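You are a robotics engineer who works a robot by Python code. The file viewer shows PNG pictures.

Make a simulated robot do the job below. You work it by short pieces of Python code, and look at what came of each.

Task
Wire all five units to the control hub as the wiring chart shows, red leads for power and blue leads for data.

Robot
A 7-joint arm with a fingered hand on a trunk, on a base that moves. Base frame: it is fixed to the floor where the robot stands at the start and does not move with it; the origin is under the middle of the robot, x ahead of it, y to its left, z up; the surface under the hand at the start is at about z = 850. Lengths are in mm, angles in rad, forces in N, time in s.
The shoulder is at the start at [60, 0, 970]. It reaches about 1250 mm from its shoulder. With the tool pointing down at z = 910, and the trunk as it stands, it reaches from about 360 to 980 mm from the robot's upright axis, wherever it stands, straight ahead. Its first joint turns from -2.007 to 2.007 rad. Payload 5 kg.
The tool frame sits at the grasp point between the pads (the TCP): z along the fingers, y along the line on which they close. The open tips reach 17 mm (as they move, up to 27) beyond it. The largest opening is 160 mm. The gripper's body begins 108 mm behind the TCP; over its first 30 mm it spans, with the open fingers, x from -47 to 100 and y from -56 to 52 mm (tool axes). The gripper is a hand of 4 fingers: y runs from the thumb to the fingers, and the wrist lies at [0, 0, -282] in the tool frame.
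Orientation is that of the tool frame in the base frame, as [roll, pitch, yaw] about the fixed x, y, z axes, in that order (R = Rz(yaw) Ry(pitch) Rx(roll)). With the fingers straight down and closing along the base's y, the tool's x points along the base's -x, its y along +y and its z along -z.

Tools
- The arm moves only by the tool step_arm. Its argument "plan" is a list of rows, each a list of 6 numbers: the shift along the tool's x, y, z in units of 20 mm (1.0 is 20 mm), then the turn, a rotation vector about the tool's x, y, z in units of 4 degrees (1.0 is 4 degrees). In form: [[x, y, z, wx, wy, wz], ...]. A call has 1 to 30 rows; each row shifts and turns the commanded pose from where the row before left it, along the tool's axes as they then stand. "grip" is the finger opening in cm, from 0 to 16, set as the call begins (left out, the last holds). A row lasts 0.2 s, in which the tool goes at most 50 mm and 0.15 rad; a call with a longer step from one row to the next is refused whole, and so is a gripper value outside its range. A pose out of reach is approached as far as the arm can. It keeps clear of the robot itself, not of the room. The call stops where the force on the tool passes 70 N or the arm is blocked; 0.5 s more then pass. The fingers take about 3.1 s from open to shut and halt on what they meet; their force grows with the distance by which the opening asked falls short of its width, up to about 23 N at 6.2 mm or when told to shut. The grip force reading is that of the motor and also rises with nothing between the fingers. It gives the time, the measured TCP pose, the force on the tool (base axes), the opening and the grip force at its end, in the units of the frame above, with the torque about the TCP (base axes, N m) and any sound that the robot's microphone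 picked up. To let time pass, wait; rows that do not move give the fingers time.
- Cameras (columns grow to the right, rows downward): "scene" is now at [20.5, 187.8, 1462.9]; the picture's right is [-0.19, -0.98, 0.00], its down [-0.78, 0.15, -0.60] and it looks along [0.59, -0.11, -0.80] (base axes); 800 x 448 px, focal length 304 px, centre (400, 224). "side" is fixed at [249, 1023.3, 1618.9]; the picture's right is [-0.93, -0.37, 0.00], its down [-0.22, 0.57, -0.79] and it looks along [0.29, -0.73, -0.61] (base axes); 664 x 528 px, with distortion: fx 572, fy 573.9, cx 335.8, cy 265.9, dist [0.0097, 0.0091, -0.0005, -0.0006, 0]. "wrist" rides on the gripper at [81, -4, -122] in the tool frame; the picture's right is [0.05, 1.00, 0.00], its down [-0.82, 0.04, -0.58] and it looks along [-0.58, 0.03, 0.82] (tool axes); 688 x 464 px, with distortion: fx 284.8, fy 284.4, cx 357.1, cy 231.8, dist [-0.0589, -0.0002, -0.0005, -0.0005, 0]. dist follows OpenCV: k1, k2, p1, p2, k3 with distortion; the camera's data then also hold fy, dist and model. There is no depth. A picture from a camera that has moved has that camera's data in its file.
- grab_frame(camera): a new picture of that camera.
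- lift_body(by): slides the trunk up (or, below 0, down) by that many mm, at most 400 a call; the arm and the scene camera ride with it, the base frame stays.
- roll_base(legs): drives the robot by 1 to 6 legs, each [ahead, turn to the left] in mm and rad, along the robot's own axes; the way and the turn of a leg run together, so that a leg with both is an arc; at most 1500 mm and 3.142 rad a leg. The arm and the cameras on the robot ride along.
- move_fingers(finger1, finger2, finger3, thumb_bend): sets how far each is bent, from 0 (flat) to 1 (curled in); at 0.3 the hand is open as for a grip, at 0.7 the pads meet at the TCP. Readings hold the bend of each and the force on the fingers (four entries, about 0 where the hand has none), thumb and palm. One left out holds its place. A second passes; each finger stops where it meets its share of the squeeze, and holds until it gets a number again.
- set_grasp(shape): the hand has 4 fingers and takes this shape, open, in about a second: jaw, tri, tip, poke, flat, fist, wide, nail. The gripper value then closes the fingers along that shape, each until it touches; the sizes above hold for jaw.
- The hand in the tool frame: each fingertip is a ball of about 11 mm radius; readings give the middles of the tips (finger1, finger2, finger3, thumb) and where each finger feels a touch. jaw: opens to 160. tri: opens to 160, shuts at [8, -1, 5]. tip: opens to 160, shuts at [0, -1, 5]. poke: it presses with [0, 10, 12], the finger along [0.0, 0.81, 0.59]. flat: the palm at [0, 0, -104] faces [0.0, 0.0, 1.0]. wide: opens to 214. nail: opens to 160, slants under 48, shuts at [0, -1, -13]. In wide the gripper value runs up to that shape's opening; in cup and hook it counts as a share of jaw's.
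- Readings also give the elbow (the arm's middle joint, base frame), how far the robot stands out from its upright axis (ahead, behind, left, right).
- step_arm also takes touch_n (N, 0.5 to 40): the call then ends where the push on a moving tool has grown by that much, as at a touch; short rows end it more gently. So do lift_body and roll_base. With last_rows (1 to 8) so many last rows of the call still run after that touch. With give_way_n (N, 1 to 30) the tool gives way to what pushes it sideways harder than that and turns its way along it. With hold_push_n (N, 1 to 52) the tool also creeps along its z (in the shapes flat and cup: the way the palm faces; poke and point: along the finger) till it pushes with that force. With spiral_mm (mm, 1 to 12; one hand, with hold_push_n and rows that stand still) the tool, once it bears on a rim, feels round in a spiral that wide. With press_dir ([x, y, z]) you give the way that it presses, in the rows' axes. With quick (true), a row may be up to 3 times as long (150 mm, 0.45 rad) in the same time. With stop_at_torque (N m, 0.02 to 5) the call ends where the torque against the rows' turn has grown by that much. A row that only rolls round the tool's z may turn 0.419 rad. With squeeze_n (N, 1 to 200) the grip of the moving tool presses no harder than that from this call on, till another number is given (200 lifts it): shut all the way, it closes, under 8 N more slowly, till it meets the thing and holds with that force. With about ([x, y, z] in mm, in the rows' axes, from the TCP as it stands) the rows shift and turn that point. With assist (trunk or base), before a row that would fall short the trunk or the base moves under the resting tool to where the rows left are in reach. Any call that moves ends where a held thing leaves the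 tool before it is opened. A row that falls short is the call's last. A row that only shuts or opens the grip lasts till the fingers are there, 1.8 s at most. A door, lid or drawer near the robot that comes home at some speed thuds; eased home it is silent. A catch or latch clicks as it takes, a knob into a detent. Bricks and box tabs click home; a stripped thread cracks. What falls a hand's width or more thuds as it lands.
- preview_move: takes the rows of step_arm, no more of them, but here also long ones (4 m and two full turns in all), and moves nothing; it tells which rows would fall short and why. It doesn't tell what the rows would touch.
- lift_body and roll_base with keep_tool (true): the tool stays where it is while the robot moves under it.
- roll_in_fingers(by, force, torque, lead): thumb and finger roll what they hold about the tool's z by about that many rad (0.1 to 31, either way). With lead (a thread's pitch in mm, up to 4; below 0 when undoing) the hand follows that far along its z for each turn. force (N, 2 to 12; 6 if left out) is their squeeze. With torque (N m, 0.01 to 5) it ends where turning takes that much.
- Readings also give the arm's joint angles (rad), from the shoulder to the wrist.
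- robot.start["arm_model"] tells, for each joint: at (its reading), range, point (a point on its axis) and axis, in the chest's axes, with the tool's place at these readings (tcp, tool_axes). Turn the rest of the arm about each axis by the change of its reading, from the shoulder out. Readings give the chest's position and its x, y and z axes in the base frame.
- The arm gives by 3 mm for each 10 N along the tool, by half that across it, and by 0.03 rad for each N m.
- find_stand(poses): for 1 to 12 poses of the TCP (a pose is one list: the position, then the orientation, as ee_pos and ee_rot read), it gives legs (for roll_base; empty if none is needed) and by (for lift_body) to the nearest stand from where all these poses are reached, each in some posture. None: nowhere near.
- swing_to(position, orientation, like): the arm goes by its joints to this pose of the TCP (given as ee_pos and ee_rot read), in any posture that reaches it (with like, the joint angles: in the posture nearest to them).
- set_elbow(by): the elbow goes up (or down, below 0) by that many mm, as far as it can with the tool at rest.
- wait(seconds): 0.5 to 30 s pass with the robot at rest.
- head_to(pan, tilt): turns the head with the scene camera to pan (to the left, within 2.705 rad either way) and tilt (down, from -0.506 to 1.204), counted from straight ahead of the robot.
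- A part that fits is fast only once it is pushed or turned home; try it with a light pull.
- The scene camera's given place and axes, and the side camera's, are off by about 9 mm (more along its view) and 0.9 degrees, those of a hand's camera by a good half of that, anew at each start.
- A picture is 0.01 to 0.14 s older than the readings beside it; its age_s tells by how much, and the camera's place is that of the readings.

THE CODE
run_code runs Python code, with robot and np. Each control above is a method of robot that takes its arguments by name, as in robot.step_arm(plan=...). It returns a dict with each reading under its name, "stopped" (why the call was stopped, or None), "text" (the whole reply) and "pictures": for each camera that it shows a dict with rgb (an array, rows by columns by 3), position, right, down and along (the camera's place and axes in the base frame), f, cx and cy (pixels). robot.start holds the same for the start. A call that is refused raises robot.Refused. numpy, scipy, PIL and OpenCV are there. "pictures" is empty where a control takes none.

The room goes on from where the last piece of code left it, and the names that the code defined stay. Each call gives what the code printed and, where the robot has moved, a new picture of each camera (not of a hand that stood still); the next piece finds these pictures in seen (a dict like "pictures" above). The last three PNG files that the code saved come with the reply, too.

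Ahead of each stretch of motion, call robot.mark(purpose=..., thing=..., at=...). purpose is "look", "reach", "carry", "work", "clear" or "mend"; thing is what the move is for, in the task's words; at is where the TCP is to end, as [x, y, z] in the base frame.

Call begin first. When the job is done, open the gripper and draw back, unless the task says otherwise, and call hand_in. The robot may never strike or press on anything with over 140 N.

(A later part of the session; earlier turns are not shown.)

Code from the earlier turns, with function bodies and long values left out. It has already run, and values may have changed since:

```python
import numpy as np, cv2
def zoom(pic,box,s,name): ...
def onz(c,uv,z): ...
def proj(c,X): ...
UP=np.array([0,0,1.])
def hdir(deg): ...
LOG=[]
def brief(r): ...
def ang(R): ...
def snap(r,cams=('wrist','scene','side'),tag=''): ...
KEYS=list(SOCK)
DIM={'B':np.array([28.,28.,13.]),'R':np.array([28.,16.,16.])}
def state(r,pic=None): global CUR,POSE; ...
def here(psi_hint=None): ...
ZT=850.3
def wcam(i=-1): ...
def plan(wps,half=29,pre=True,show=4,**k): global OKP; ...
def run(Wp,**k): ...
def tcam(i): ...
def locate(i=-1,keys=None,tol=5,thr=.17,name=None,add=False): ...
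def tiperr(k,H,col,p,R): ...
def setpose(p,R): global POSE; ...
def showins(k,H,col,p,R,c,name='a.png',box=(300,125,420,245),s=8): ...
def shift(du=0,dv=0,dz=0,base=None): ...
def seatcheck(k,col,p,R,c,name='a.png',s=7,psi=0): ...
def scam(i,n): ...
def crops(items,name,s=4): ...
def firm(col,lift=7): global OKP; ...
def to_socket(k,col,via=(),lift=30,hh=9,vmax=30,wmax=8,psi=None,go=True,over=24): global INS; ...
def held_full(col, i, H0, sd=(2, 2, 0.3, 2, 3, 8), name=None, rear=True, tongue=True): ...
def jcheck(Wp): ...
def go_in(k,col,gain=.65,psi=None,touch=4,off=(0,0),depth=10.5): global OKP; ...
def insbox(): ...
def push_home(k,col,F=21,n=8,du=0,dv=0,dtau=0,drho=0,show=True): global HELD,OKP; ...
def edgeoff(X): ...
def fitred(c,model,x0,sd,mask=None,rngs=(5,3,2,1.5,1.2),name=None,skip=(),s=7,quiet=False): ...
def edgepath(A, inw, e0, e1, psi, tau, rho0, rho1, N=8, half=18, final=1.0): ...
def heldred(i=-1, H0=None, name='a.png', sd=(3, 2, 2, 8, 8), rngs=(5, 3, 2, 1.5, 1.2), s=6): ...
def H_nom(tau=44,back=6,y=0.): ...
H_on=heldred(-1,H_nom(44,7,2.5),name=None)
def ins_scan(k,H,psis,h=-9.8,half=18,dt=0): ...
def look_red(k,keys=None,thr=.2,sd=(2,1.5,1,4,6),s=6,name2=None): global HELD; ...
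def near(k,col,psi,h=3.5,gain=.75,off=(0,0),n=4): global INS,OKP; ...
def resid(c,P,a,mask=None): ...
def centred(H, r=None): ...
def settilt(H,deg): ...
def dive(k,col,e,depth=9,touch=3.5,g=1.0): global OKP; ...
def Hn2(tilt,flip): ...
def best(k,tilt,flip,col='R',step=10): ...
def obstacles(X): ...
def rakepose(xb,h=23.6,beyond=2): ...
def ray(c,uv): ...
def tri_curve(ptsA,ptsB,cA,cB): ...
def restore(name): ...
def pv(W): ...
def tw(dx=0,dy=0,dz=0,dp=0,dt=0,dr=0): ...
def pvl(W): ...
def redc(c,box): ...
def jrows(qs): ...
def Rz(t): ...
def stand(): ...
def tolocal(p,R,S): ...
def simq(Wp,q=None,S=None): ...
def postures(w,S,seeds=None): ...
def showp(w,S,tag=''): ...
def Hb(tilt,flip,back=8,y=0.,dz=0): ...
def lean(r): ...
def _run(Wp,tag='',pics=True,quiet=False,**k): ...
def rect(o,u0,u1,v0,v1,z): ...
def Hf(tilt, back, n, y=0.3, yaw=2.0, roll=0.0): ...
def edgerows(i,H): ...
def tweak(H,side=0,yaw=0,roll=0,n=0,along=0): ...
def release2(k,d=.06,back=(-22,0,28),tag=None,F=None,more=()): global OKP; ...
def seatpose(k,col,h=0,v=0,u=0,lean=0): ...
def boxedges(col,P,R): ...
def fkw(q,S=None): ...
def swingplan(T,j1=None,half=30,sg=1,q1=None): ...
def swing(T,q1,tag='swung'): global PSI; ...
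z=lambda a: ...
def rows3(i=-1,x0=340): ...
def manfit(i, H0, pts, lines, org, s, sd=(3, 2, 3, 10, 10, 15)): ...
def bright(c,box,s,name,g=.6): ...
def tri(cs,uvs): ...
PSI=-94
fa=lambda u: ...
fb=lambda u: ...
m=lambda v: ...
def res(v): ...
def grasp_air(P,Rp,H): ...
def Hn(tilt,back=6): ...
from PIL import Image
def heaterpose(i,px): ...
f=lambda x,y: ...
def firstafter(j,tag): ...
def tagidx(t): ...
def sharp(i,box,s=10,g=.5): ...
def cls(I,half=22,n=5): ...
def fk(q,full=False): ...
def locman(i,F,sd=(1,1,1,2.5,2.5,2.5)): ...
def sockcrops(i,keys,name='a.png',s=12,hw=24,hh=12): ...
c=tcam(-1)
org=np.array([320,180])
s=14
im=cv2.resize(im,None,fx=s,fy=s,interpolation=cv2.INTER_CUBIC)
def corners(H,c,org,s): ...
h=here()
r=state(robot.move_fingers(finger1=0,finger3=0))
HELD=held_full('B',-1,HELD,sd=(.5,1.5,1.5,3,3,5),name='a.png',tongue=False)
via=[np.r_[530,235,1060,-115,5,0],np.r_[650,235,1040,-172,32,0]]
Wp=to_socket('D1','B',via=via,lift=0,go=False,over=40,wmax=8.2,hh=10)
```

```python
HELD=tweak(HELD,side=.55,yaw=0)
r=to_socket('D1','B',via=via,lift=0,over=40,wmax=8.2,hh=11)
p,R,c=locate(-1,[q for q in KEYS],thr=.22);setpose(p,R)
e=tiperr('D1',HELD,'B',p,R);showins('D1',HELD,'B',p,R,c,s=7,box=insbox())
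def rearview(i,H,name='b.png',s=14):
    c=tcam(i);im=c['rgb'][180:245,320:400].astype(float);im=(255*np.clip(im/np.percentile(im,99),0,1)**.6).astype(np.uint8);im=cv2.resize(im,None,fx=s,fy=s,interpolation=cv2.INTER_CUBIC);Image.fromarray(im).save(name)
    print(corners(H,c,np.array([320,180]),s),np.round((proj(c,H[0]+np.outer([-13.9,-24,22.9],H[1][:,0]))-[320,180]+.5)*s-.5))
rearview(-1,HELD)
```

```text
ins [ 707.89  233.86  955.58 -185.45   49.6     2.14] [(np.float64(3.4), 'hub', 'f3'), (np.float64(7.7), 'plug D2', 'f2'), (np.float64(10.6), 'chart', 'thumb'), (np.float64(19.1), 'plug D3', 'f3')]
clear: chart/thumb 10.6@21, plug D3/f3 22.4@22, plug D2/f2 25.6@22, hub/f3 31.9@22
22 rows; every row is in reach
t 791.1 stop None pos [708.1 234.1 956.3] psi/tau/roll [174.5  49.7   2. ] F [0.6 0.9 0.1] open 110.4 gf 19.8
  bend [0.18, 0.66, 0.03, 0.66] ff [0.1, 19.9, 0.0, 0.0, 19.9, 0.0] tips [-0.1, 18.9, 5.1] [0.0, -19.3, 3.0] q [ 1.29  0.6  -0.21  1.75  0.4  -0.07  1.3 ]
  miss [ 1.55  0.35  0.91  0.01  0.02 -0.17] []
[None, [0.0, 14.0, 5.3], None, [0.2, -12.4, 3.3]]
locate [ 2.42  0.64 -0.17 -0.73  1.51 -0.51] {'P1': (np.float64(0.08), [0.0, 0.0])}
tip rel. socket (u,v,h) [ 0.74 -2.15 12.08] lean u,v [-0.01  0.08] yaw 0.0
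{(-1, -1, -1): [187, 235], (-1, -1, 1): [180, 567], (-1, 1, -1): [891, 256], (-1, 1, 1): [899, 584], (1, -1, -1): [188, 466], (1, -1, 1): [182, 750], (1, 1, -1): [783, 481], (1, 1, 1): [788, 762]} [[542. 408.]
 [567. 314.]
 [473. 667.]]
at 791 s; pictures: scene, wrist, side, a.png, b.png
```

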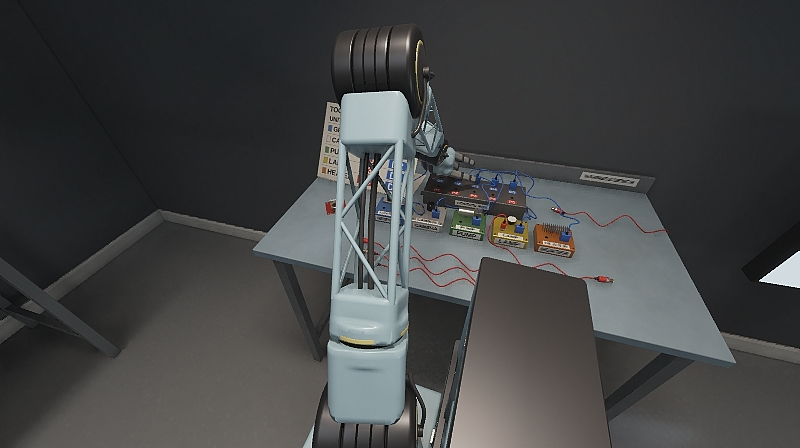

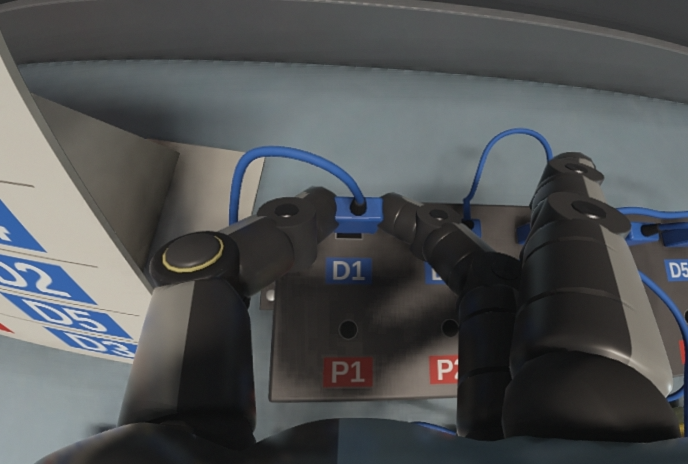

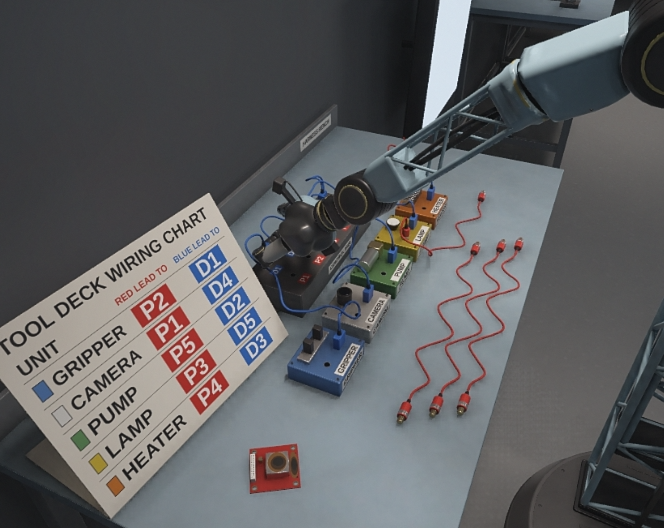

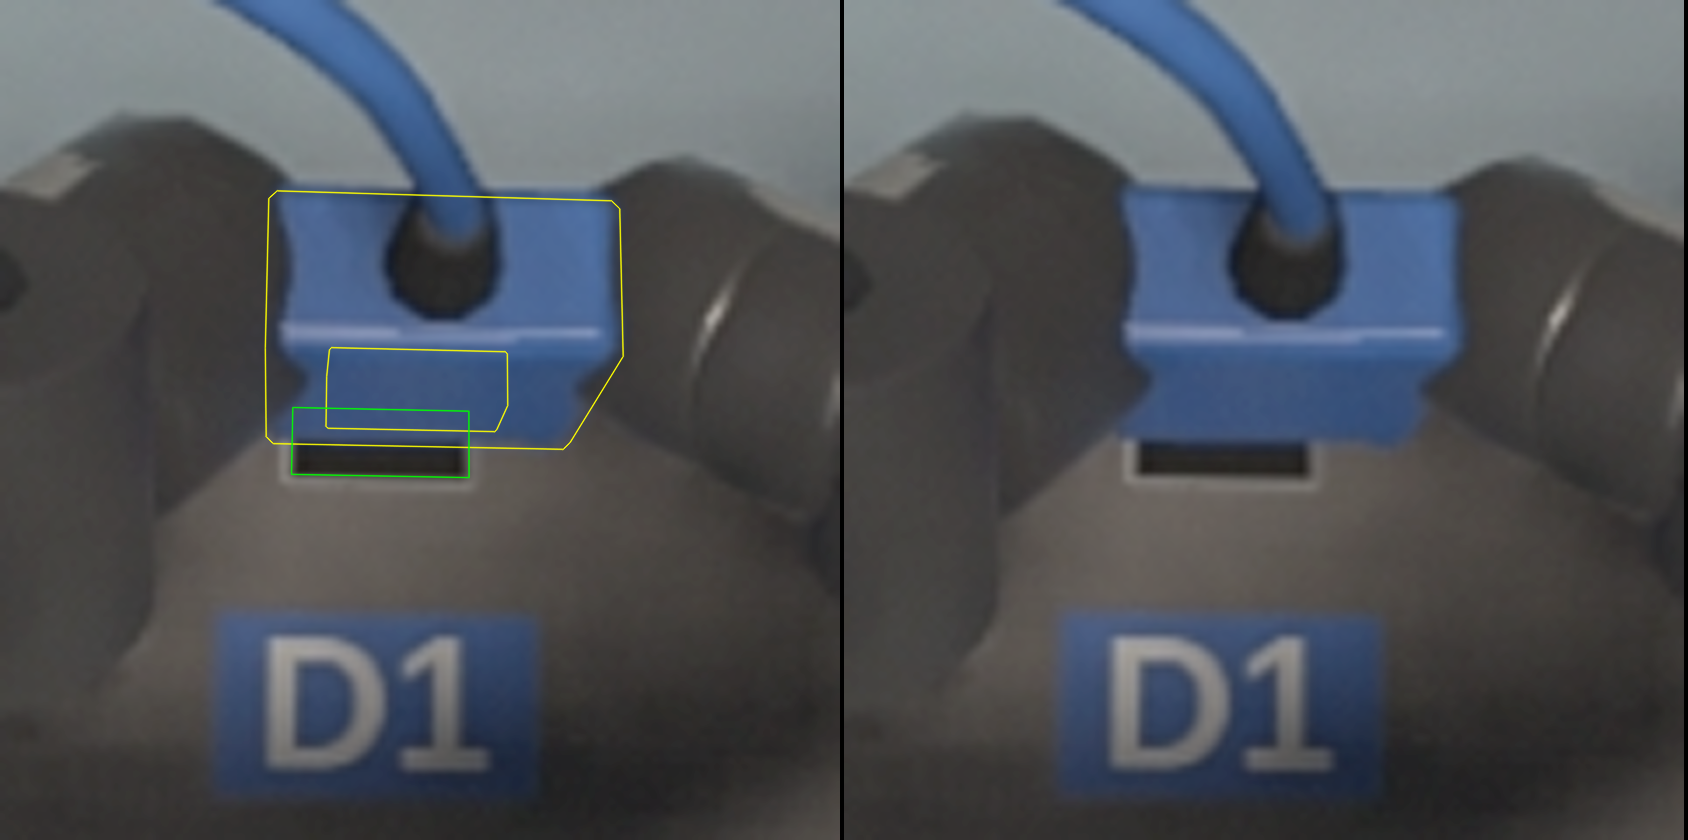

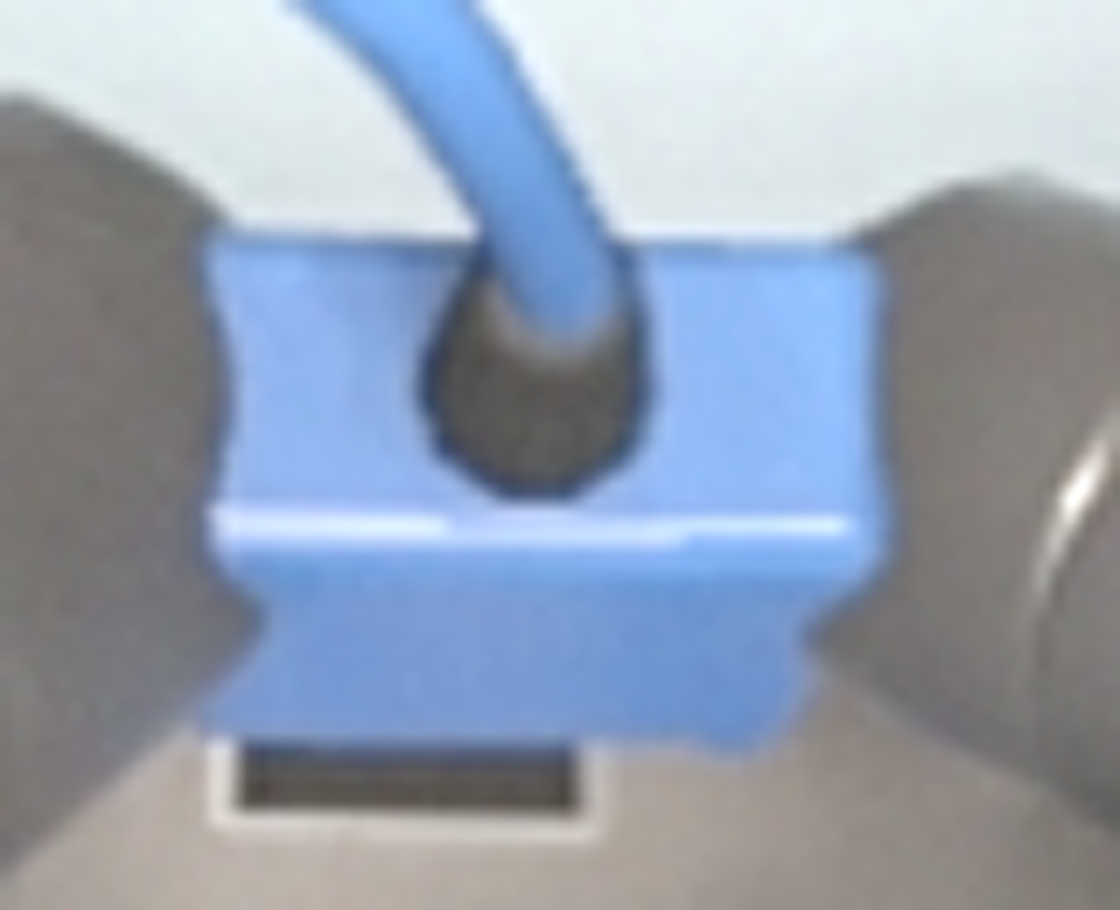

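```python
HELD=manfit(-1,HELD,[((-13.9,0,0),(536,394))],[((-13.9,-13,-6.3),(-13.9,13,-6.3),(270,231)),((-13.9,-13,-6.3),(-13.9,13,-6.3),(820,243)),((13.5,-13,5.9),(13.5,13,5.9),(260,744)),((13.5,-13,5.9),(13.5,13,5.9),(740,756)),((-13.9,12.95,-5),(-13.9,12.95,5),(890,500)),((13,12.95,5),(13,12.95,-5),(787,735))],org,14,sd=(.5,1.5,1.5,3,5,3))
e=tiperr('D1',HELD,'B',*POSE)
e=go_in('D1','B',gain=.85,depth=7.5)
```

```text
res [-0.1  0.2  0.2 -0.  -0.1  0.1  0.1 -0. ] held [-6.11  0.07  8.83] axis [-0.78 -0.03  0.63] w [-0.    1.    0.05] tilt 38.9
tip rel. socket (u,v,h) [ 0.22 -2.   12.06] lean u,v [-1.54 -0.08] yaw 0.1
correction [-0.9  1.7 -0.1 -0.1  1.5 -0.1] [(np.float64(1.1), 'hub', 'f3'), (np.float64(7.4), 'plug D2', 'f2'), (np.float64(11.0), 'chart', 'thumb')]
t 794.0 stop stopped in row 11: the force on the tool changed by as much as was asked; the commanded pose now lies on the row's line, as far along as the tool got pos [706.6 234.9 939.4] psi/tau/roll [174.6  51.2   2. ] F [0.9 0.1 0.4] open 110.3 gf 20.5
  bend [0.18, 0.66, 0.03, 0.66] ff [0.0, 19.8, 0.0, 0.0, 20.8, 0.1] tips [-0.1, 18.9, 5.1] [0.0, -19.3, 3.0] q [ 1.32  0.62 -0.16  1.78  0.39 -0.14  1.3 ]
  miss [-0.52  2.62  2.24  0.1  -0.04  0.07] []
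locate [ 2.93  0.11 -0.02 -0.12  1.42 -0.47] {'P1': (np.float64(0.14), [0.1, 0.0])}
tip rel. socket (u,v,h) [-0.85 -0.62 -4.34] lean u,v [-0.05 -0.15] yaw 0.1
at 794 s; pictures: scene, wrist, side, a.png
```

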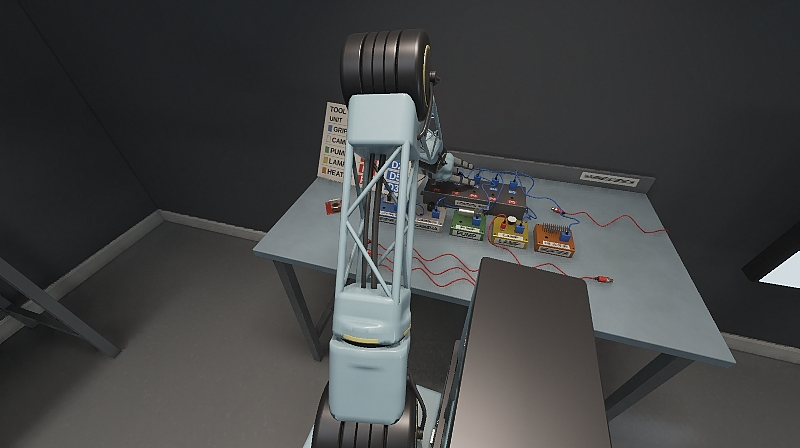

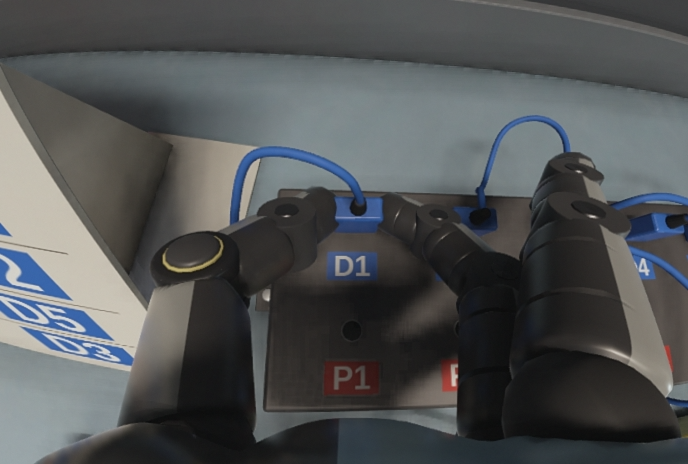

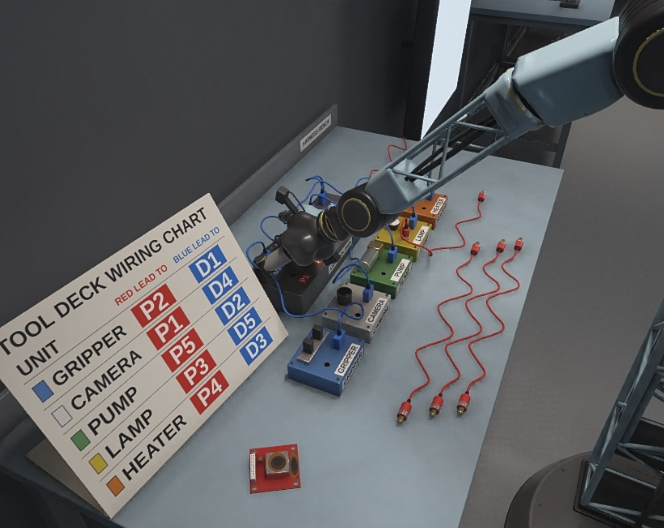

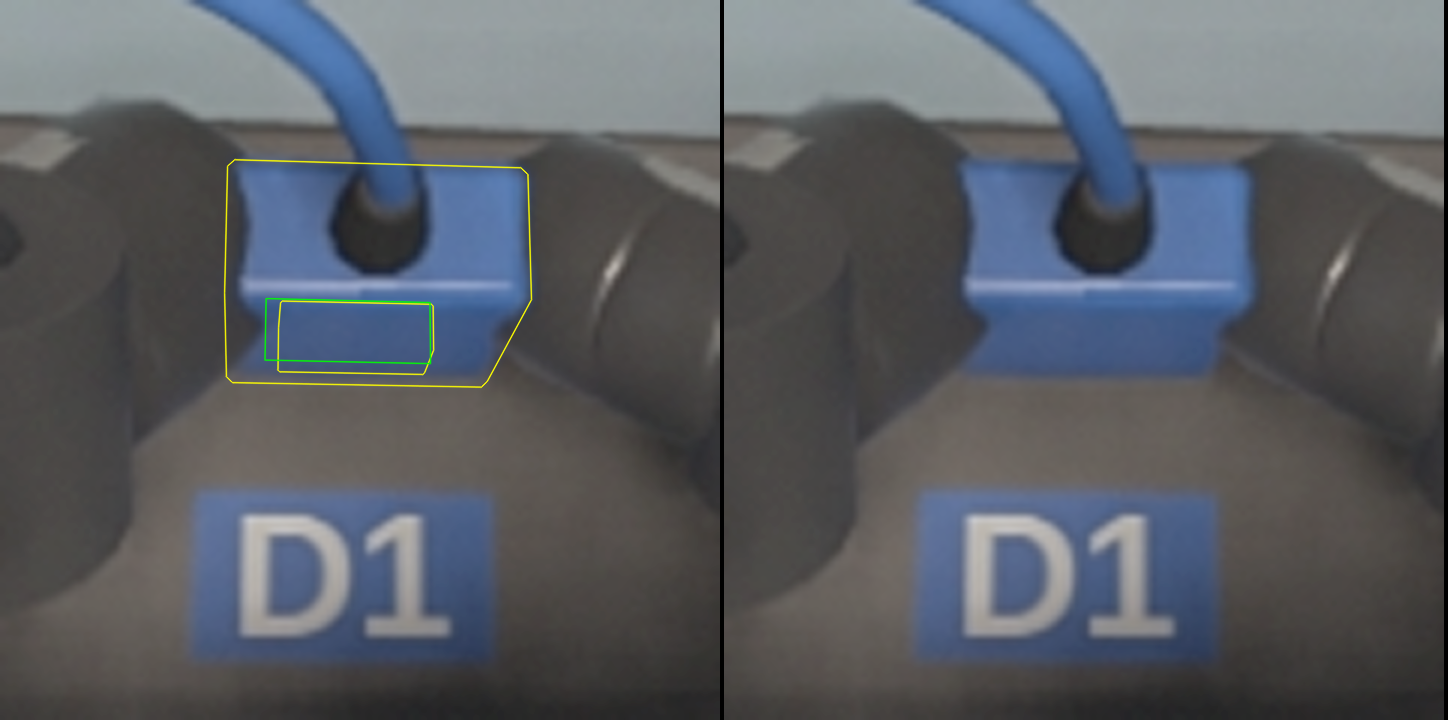

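```python
e=push_home('D1','B',F=21,n=10,du=.4,dv=.5,dtau=-2);print(CUR['ft_torque'],CUR['finger forces'])
```

```text
t 796.2 stop None pos [706.8 236.  930.1] psi/tau/roll [174.6  50.1   2.1] F [ 1.73  2.51 15.83] open 110.2 gf 23.6
  bend [0.19, 0.66, 0.02, 0.66] ff [0.0, 22.1, 0.5, 0.0, 24.4, 0.0] tips [-0.1, 18.9, 5.1] [0.0, -19.3, 3.0] q [ 1.32  0.64 -0.16  1.76  0.39 -0.12  1.3 ]
  miss [ 0.31  1.84 -8.75  0.12  0.95 -0.13] []
[4.9, 2.0, 21.5] [None, [0.3, 14.3, 4.2], [-38.4, 122.4, -5.7], [-0.3, -12.7, 2.8]] sank 9.3
locate [ 1.57  0.49 -0.16 -0.5   1.07 -0.38] {'P1': (np.float64(0.12), [0.1, 0.0])}
tip rel. socket (u,v,h) [ -0.59  -0.38 -13.48] lean u,v [-1.13 -0.05] yaw 0.2
[-0.05, -0.09, -0.01] [0.0, 22.1, 0.5, 0.0, 24.4, 0.0]
at 796 s; pictures: scene, wrist, side, a.png
```

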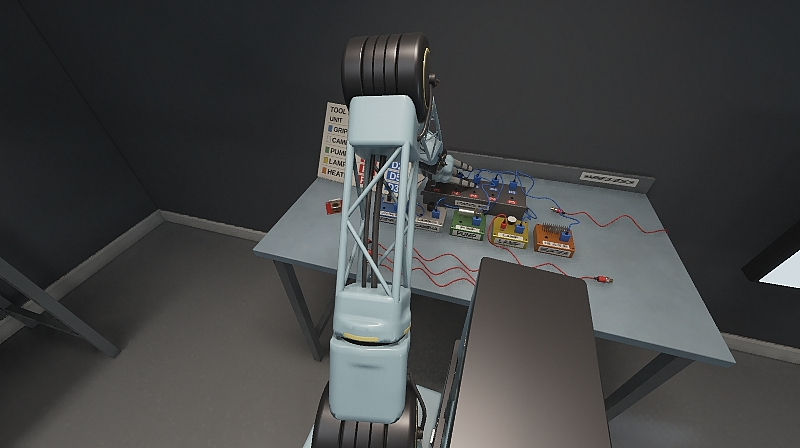

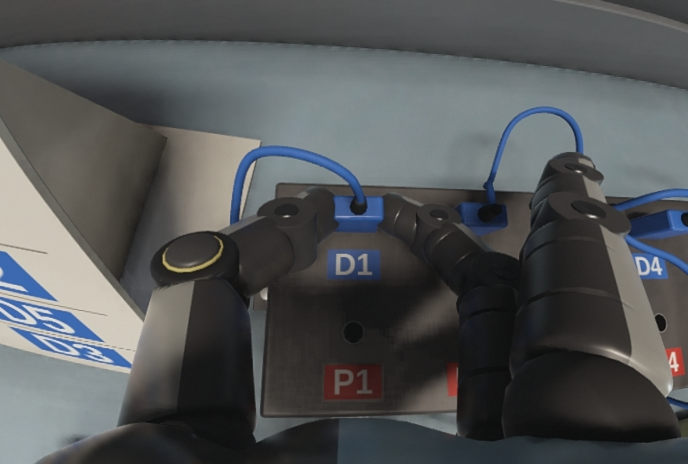

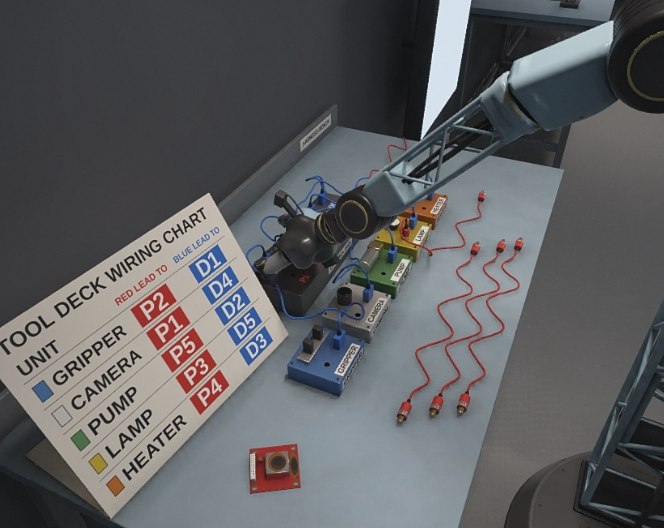

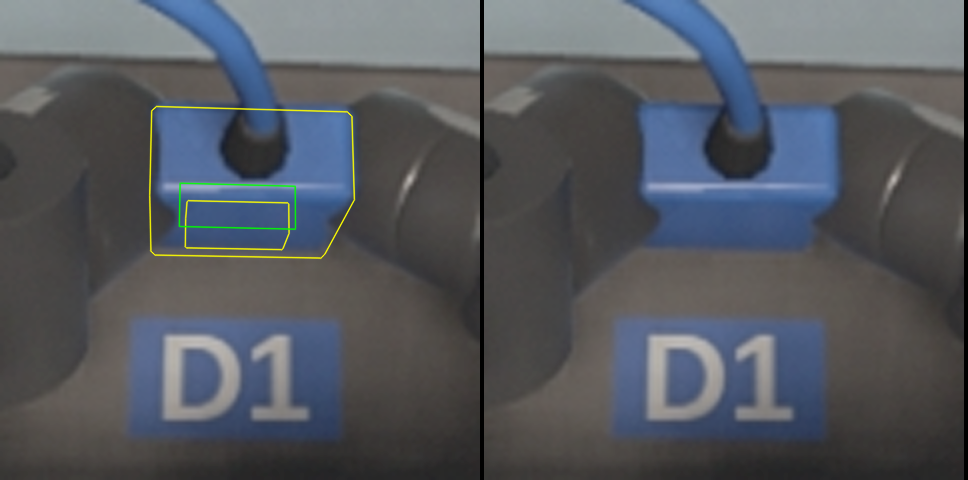

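```python
r=release2('D1',back=(-10,0,46),d=.045)
p,R,c=locate(-1,None,thr=.25)
v=seatcheck('D1','B',p,R,c,name='a.png');zoom(LOG[-1]['side'],(220,150,400,400),5,'b.png')
```

```text
unloaded [4.3, 2.1, 8.7]
open [0.3, 31.6, 6.5] [-0.3, -25.1, 5.5] [0.1, 0.5, 0.7, 0.1, 5.2, 0.0] [-0.5, 1.6, 6.0]
t 799.3 stop stopped in row 3: the held thing left the tool; the commanded pose is now the measured one pos [703.7 235.4 932.6] psi/tau/roll [174.6  49.3   2.1] F [-1.7  0.2 -0.2] open 145.0 gf 0.0
  bend [0.0, 0.61, 0.0, 0.61] ff [0.1, 0.0, 0.1, 0.0, 0.1, 0.0] tips [0.0, 29.1, 5.8] [-0.6, -31.1, 3.9] q [ 1.31  0.62 -0.18  1.77  0.4  -0.1   1.29]
  miss [  7.6   -0.67 -39.91  -0.08  -0.02   0.06] []
locate [ 3.15  1.   -0.25 -0.93  1.41 -0.44] {'P1': (np.float64(0.16), [0.1, 0.1])}
seat D1 v,h,lean [-0.15 -2.67 -0.12] err 0.19
at 799 s; pictures: scene, wrist, side, a.png, b.png
```

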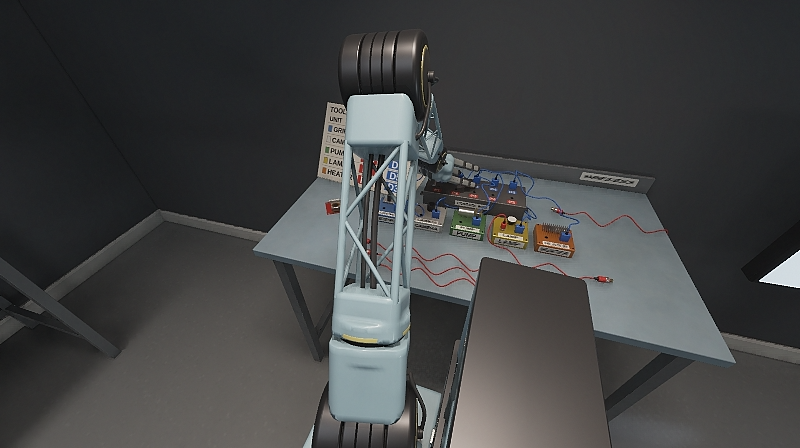

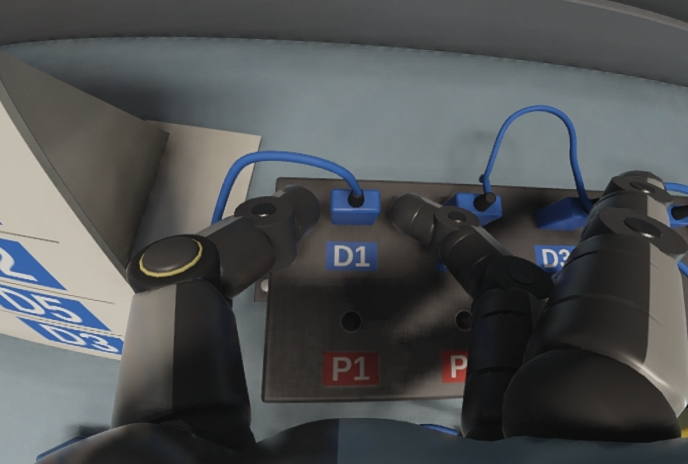

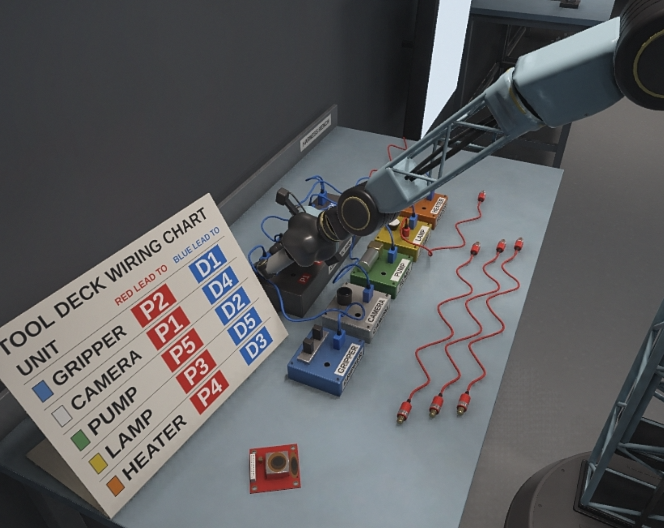

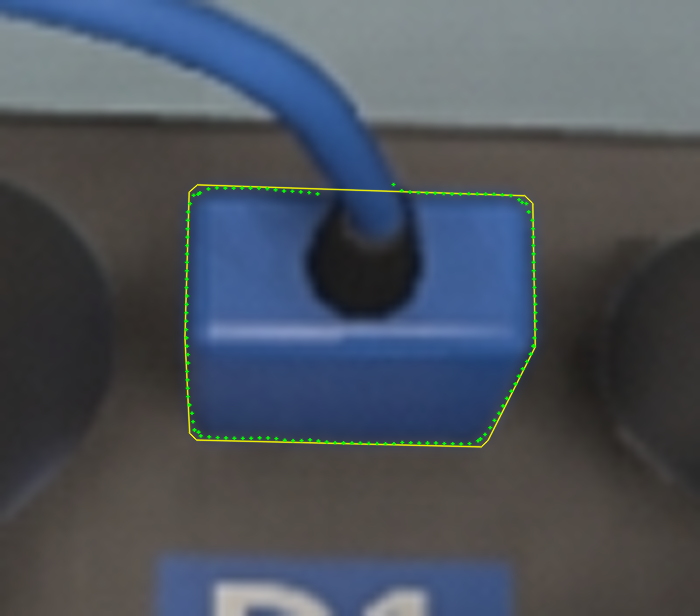

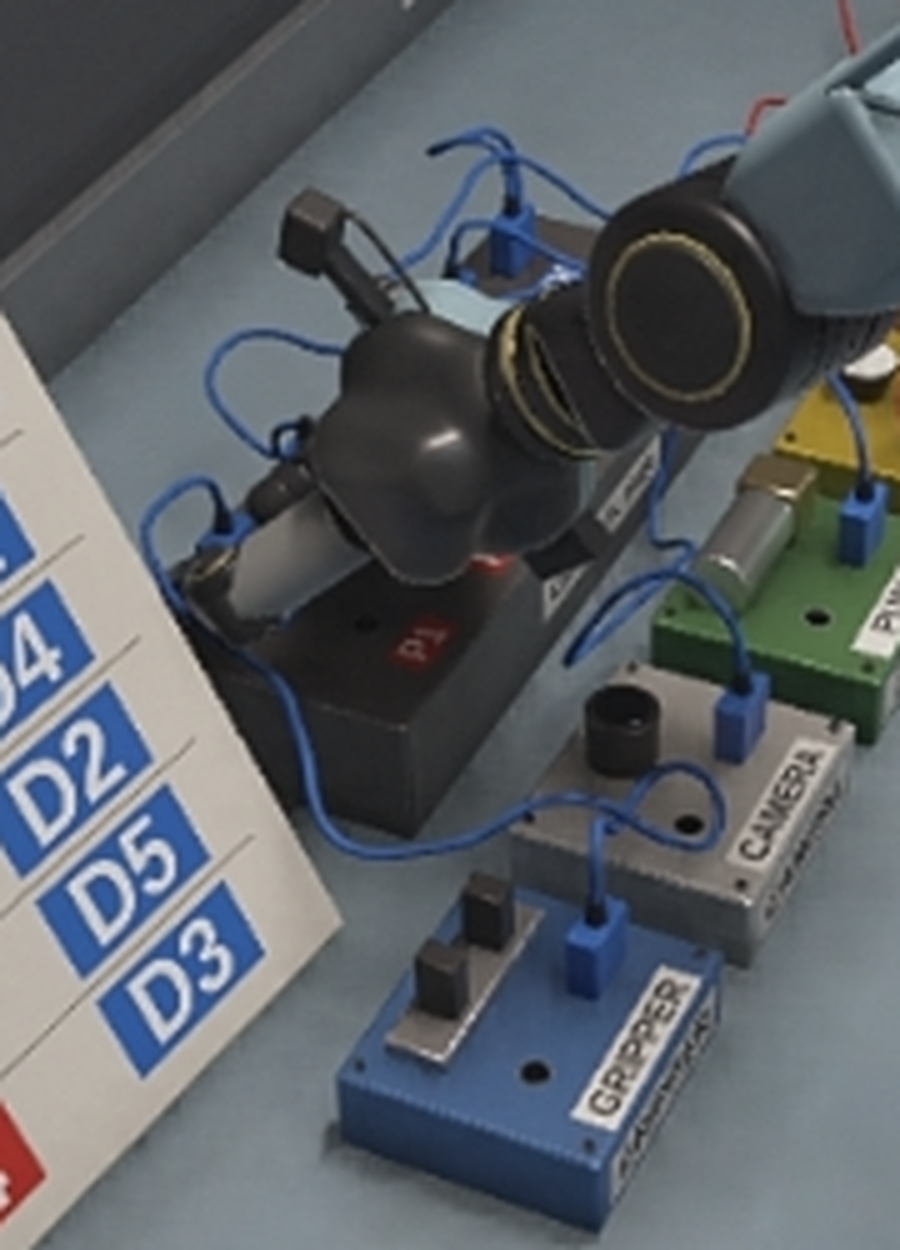

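```python
b=here();Wp=plan([shift(-6,0,40,b),shift(-25,-5,125,b)+[0,0,0,0,-14,0]],30,vmax=28,blend=25)
robot.mark(purpose='clear',thing='blue lead of the gripper',at=Wp[-1][:3].round().tolist())
r=run(Wp,tag='up',grip=3.2)
for k in('hP','pP','cP','gP'):
    for fl in(True,False):
        o=best(k,44,fl);print(k,'flip' if fl else 'norm',[(a,ps) for a,ps,_,_,_ in o if a>1.5])
for k in('P3',):
    for fl in(True,False):
        o=best(k,44,fl);print(k,'flip' if fl else 'norm',[(a,ps) for a,ps,_,_,_ in o if a>1.5])
```

```text
clear: plug D1/f2 2.7@1, hub/f3 2.8@0, hub/nail 4.7@0, plug D2/f2 6.4@0
7 rows; every row is in reach
t 801.4 stop None pos [ 678.1  230.1 1059.3] psi/tau/roll [174.9  35.6   1.8] F [ 0.5  0.  -0.6] open 31.3 gf 0.1
  bend [0.05, 0.62, 0.01, 0.62] ff [0.0, 0.0, 0.0, 0.0, 0.1, 0.1] tips [-0.3, 26.3, 6.0] [-0.3, -28.1, 3.7] q [ 1.07  0.53 -0.54  1.58  0.38  0.5   1.38]
  miss [ 0.53 -1.   -0.83  0.21  0.02 -0.11] []
hP flip [(3.4, -30), (4.3, -20)]
hP norm [(1.9, -170)]
pP flip [(2.4, -30), (4.3, -20)]
pP norm []
cP flip [(3.7, -100), (4.6, -90), (5.9, -80), (8.8, -70), (12.2, -60), (12.6, -50), (11.5, -40), (8.6, -30), (4.3, -20)]
cP norm [(7.7, -90), (3.3, -80), (2.1, 110), (2.6, 120)]
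gP flip [(4.4, -20)]
gP norm [(3.0, -40), (5.5, -30), (4.4, -20)]
P3 flip [(3.8, -140), (8.9, -50), (17.9, -40), (24.2, -30), (30.0, -20), (1.6, 80), (7.6, 90), (5.1, 100), (4.2, 110), (4.3, 120), (5.3, 130), (8.6, 140)]
P3 norm [(3.6, -150), (3.8, -140), (6.5, -100), (4.2, -90), (24.6, 10), (23.8, 20), (18.9, 30), (10.1, 40), (3.3, 110), (2.0, 120), (4.0, 130)]
at 801 s; pictures: scene, wrist, side
```

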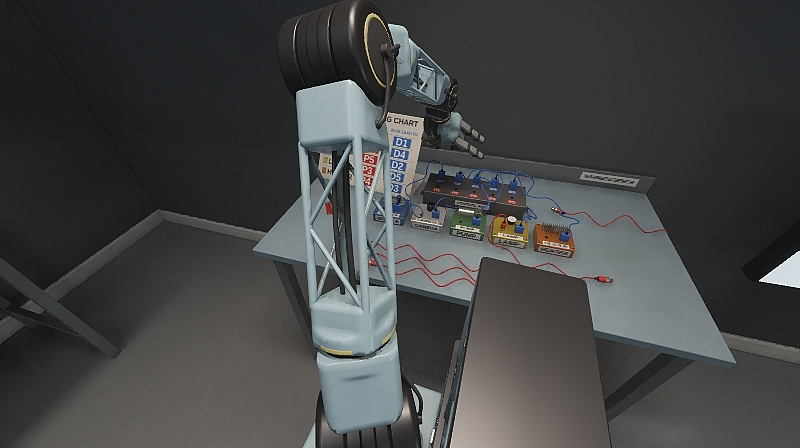

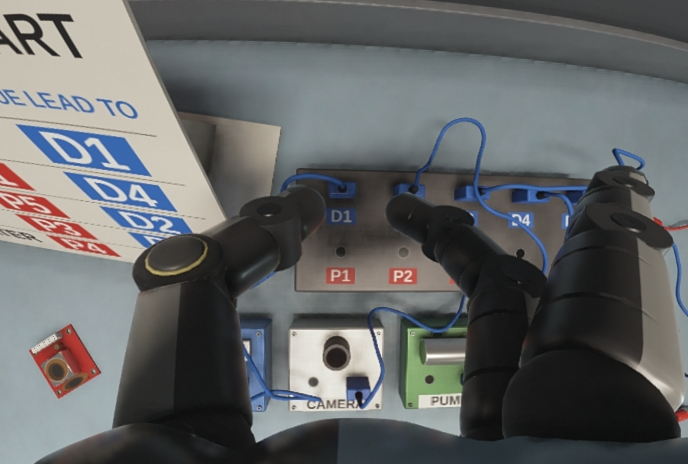

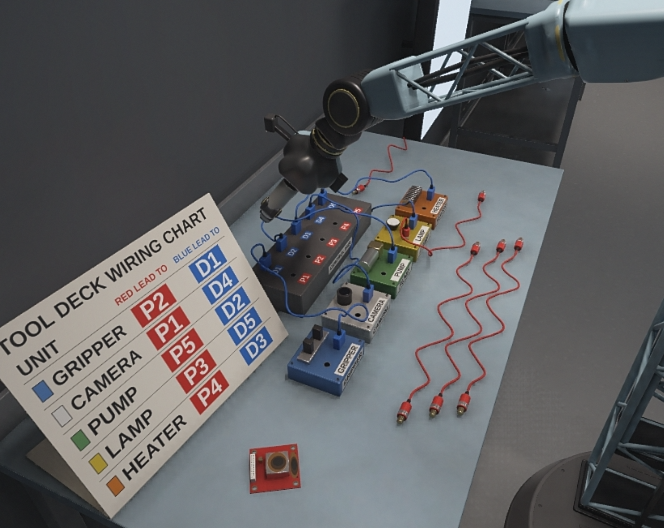

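```python
robot.mark(purpose='reach',thing='red lead hanging over the edge',at=[645,-560,740])
r=state(robot.roll_base(legs=[[-850,0]]));brief(r);lean(r);print(r['robot x, y, heading'],here())
snap(r,tag='rolled')
```

```text
t 805.8 stop None pos [ 590.3 -617.5 1058.8] psi/tau/roll [174.5  35.5   1.8] F [0.2 0.2 0. ] open 31.3 gf 0.2
  bend [0.02, 0.62, 0.01, 0.62] ff [0.0, 0.1, 0.0, 0.1, 0.0, 0.0] tips [-0.3, 26.3, 6.0] [-0.3, -28.1, 3.7] q [ 1.07  0.53 -0.54  1.58  0.38  0.5   1.38]
[-273.8, -661.2, 1.46] [ 591.13 -616.88 1058.94 -185.49   35.57    1.76]
at 806 s; pictures: scene, wrist, side
```

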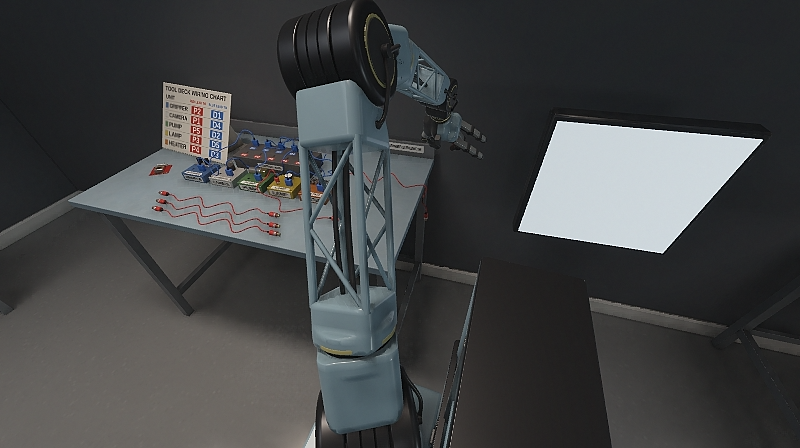

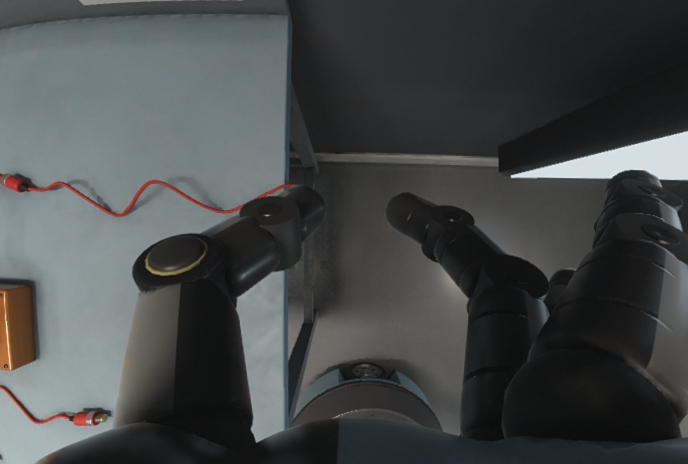

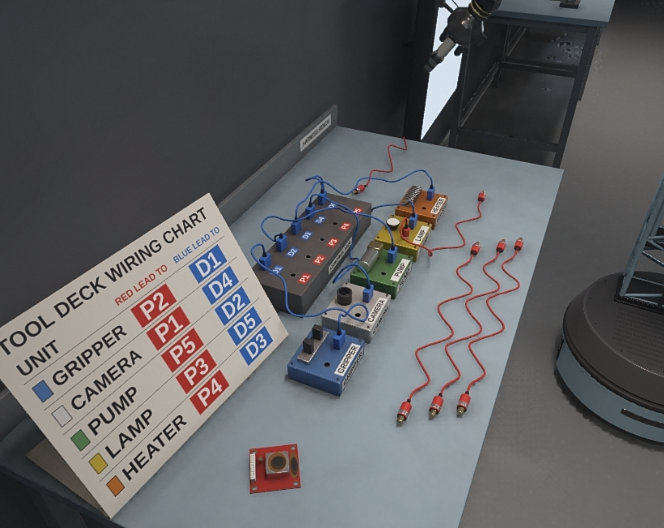

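```python
ir=tagidx('rolled');ca=scam(ir[-1],'scene');i2=[i for i in ir if abs(LOG[i]['r']['robot x, y, heading'][1]+258.9)<2][-1];cb=scam(i2,'scene');w=wcam(-1)
def tri2(*obs):
    A=np.zeros((3,3));B=np.zeros(3);rs=[ray(c_,np.array(q,float)) for c_,q in obs]
    for o,v in rs: v=v/np.linalg.norm(v);M=np.eye(3)-np.outer(v,v);A+=M;B+=M@o
    X=np.linalg.solve(A,B);return X,[round(float(np.linalg.norm(np.cross(X-o,v/np.linalg.norm(v)))),1) for o,v in rs]
print('TL',tri2((ca,(555,108)),(cb,(743,82))));print('BL',tri2((ca,(514,230)),(cb,(634,237))),tri2((ca,(514,230)),(w,(499,160))))
crops([(ca,(385,160,455,240)),(w,(230,150,340,230))],'a.png',s=10)
```

```text
TL (array([ 728.46, -966.85, 1165.53]), [1.4, 1.4])
BL (array([ 726.54, -966.3 ,  607.33]), [2.0, 2.0]) (array([ 722.53, -964.88,  613.44]), [0.2, 0.2])
at 806 s; pictures: a.png
```

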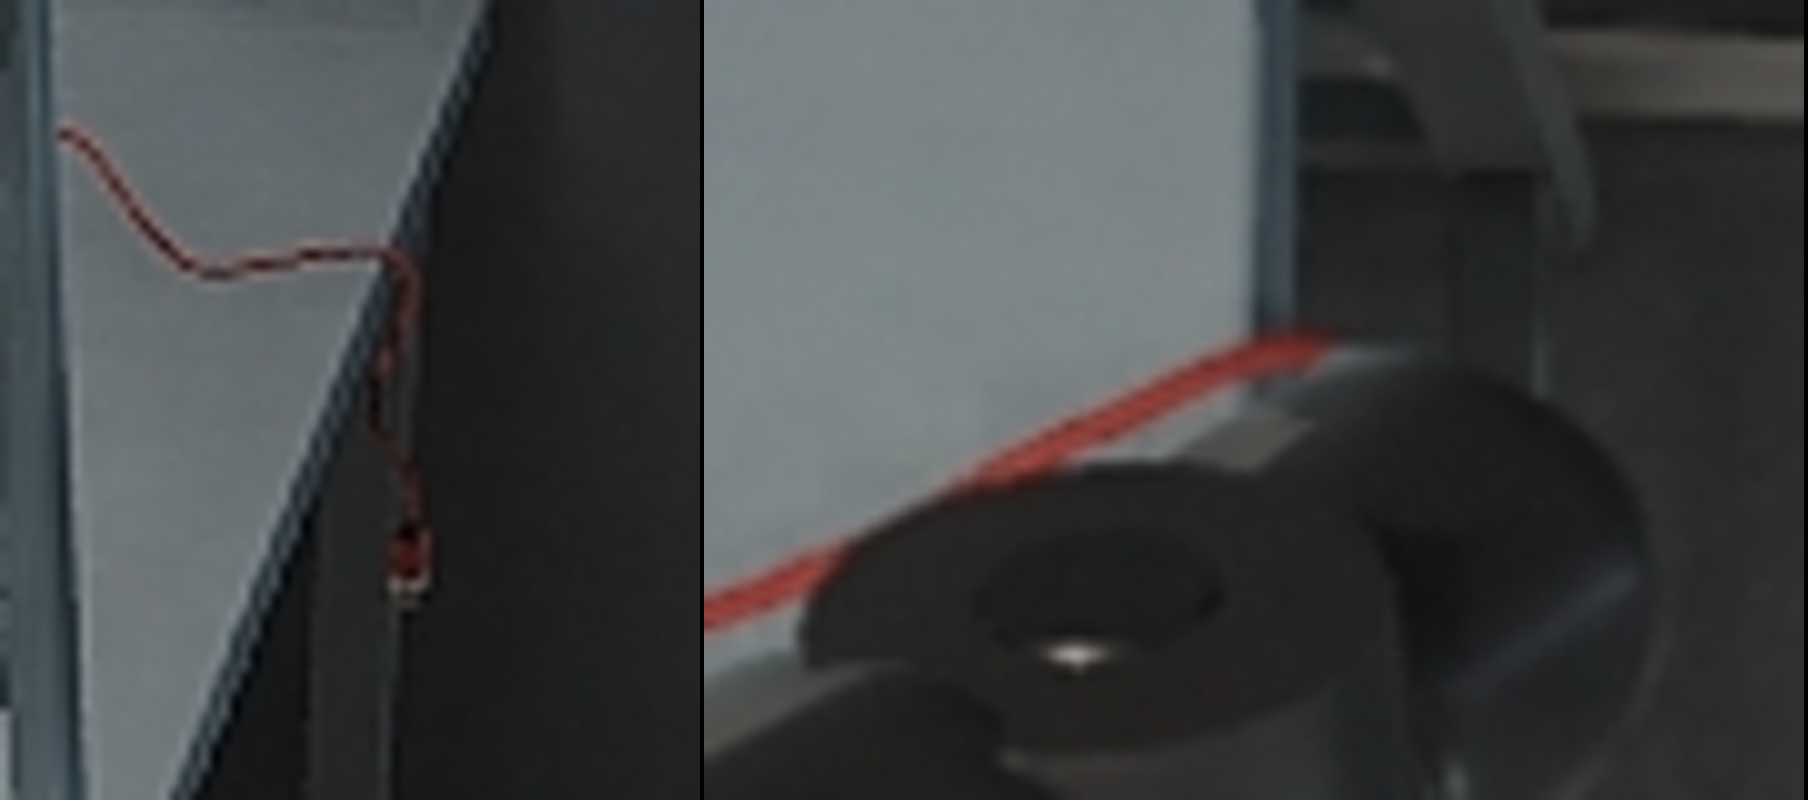

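```python
Xe=onz(ca,np.array([423.7,185.3]),ZT+2);Xw=onz(w,np.array([286.,185.]),ZT+2);print(Xe,Xw,edgeoff(Xw))
o,v=ray(ca,np.array([425.5,216.2]));Pg=o+v*(Xw[0]-5-o[0])/v[0];print(Pg)
Hair=Hn2(46,True)
def airpose(P,a,psi,H):
    # plug centre P, axis a (toward the tip); psi: heading of the fingers
    a=np.array(a,float)/np.linalg.norm(a);ah=H[1][:,0];w=H[1][:,1]*np.sign(H[1][1,1]);Hm=np.array([ah,w,np.cross(ah,w)]).T
    W=np.cross(UP,hdir(psi))*np.sign(ah[0]);W-=(W@a)*a;W/=np.linalg.norm(W);R=np.array([a,W,np.cross(a,W)]).T@Hm.T
    an=ang(R);an[0]+=360*np.round((PSI-an[0])/360);return np.r_[P-R@H[0],an]
G=airpose(Pg,-UP,60,Hair);print(G)
A=G+np.r_[-75*hdir(60)+15*UP,0,0,0]
Wp=plan([np.r_[A[0],A[1]-15,1000,-150,42,0],np.r_[A[0],A[1]-12,850,A[3],A[4],0],A],25,vmax=40,wmax=7,blend=40);jcheck(Wp)
```

```text
[ 640.67 -548.97  852.3 ] [ 643.42 -545.45  852.3 ] -2.630851726337162
[ 638.42 -565.44  693.04]
[ 636.85 -568.15  702.28 -120.     44.      0.  ]
clear: table/nail 72.7@12, table/thumb 75.4@12, table/cam 89.1@16, table/f2 98.2@12
16 rows; every row is in reach
joint margins [0.   0.81 2.06 0.94 2.15 1.25 1.6 ] j2min 0.50 ikerr 0.000 end [ 1.95  1.12  0.39  1.35  0.69  0.66 -0.36]
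at 806 s; pictures: scene, wrist, side
```

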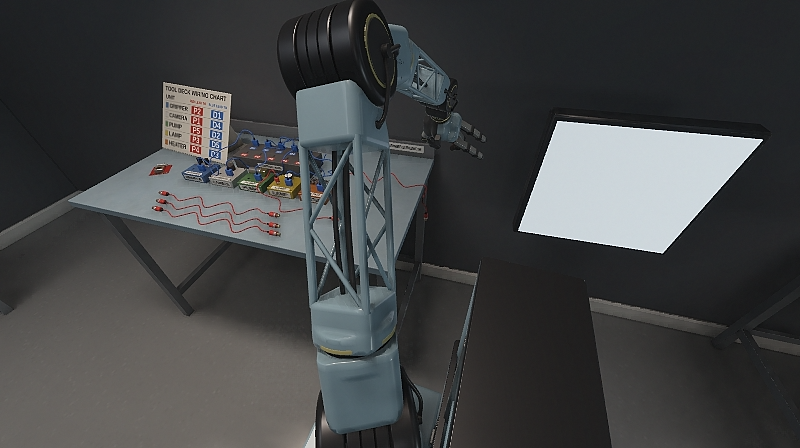

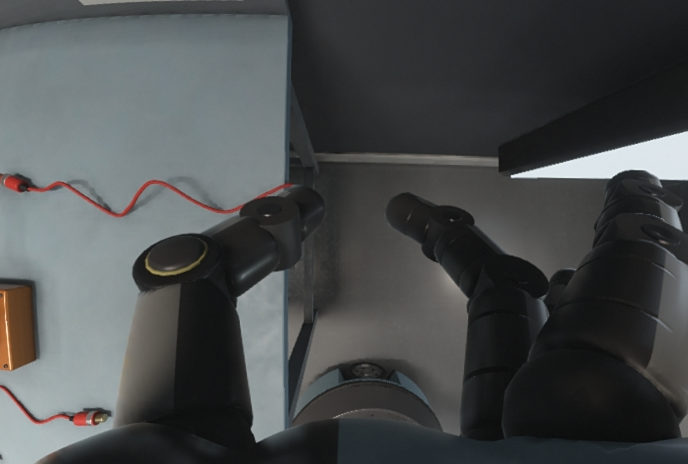

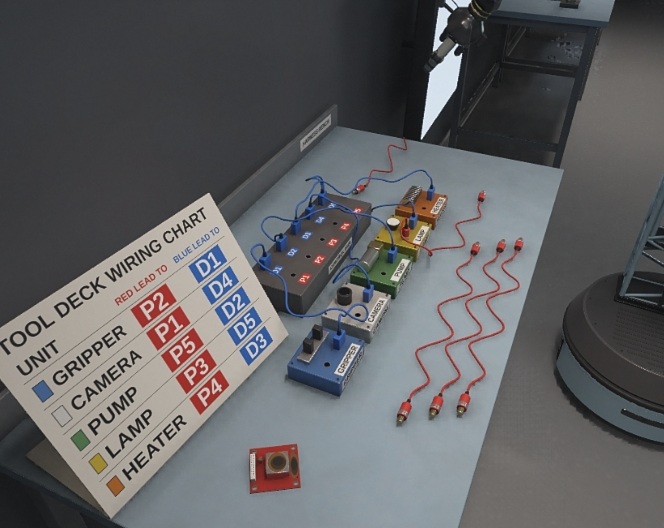

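```python
robot.mark(purpose='reach',thing='red lead hanging over the edge',at=G[:3].round().tolist())
r=run(Wp,tag='by hanging plug',grip=3.6)
w=wcam(-1);ca2=scam(-1,'scene');print(proj(w,Pg),proj(ca2,Pg))
q=np.clip(np.round(proj(w,Pg)).astype(int),60,400);bright(w,(q[0]-70,max(0,q[1]-70),q[0]+70,q[1]+70),7,'a.png',.55)
```

```text
t 809.5 stop None pos [ 598.5 -633.7  718.1] psi/tau/roll [-120.2   44.1   -0.1] F [-0.1 -0.1  0.1] open 35.3 gf 0.0
  bend [0.02, 0.61, 0.01, 0.61] ff [0.0, 0.0, 0.0, 0.0, 0.1, 0.0] tips [0.1, 28.0, 6.2] [0.1, -30.9, 4.0] q [ 1.76  1.07  0.06  1.36  1.06  0.82 -0.54]
  miss [-1.44 -1.04  0.27 -0.17  0.05 -0.21] []
[360.82 103.69] [425.72 216.09]
at 810 s; pictures: scene, wrist, side, a.png
```

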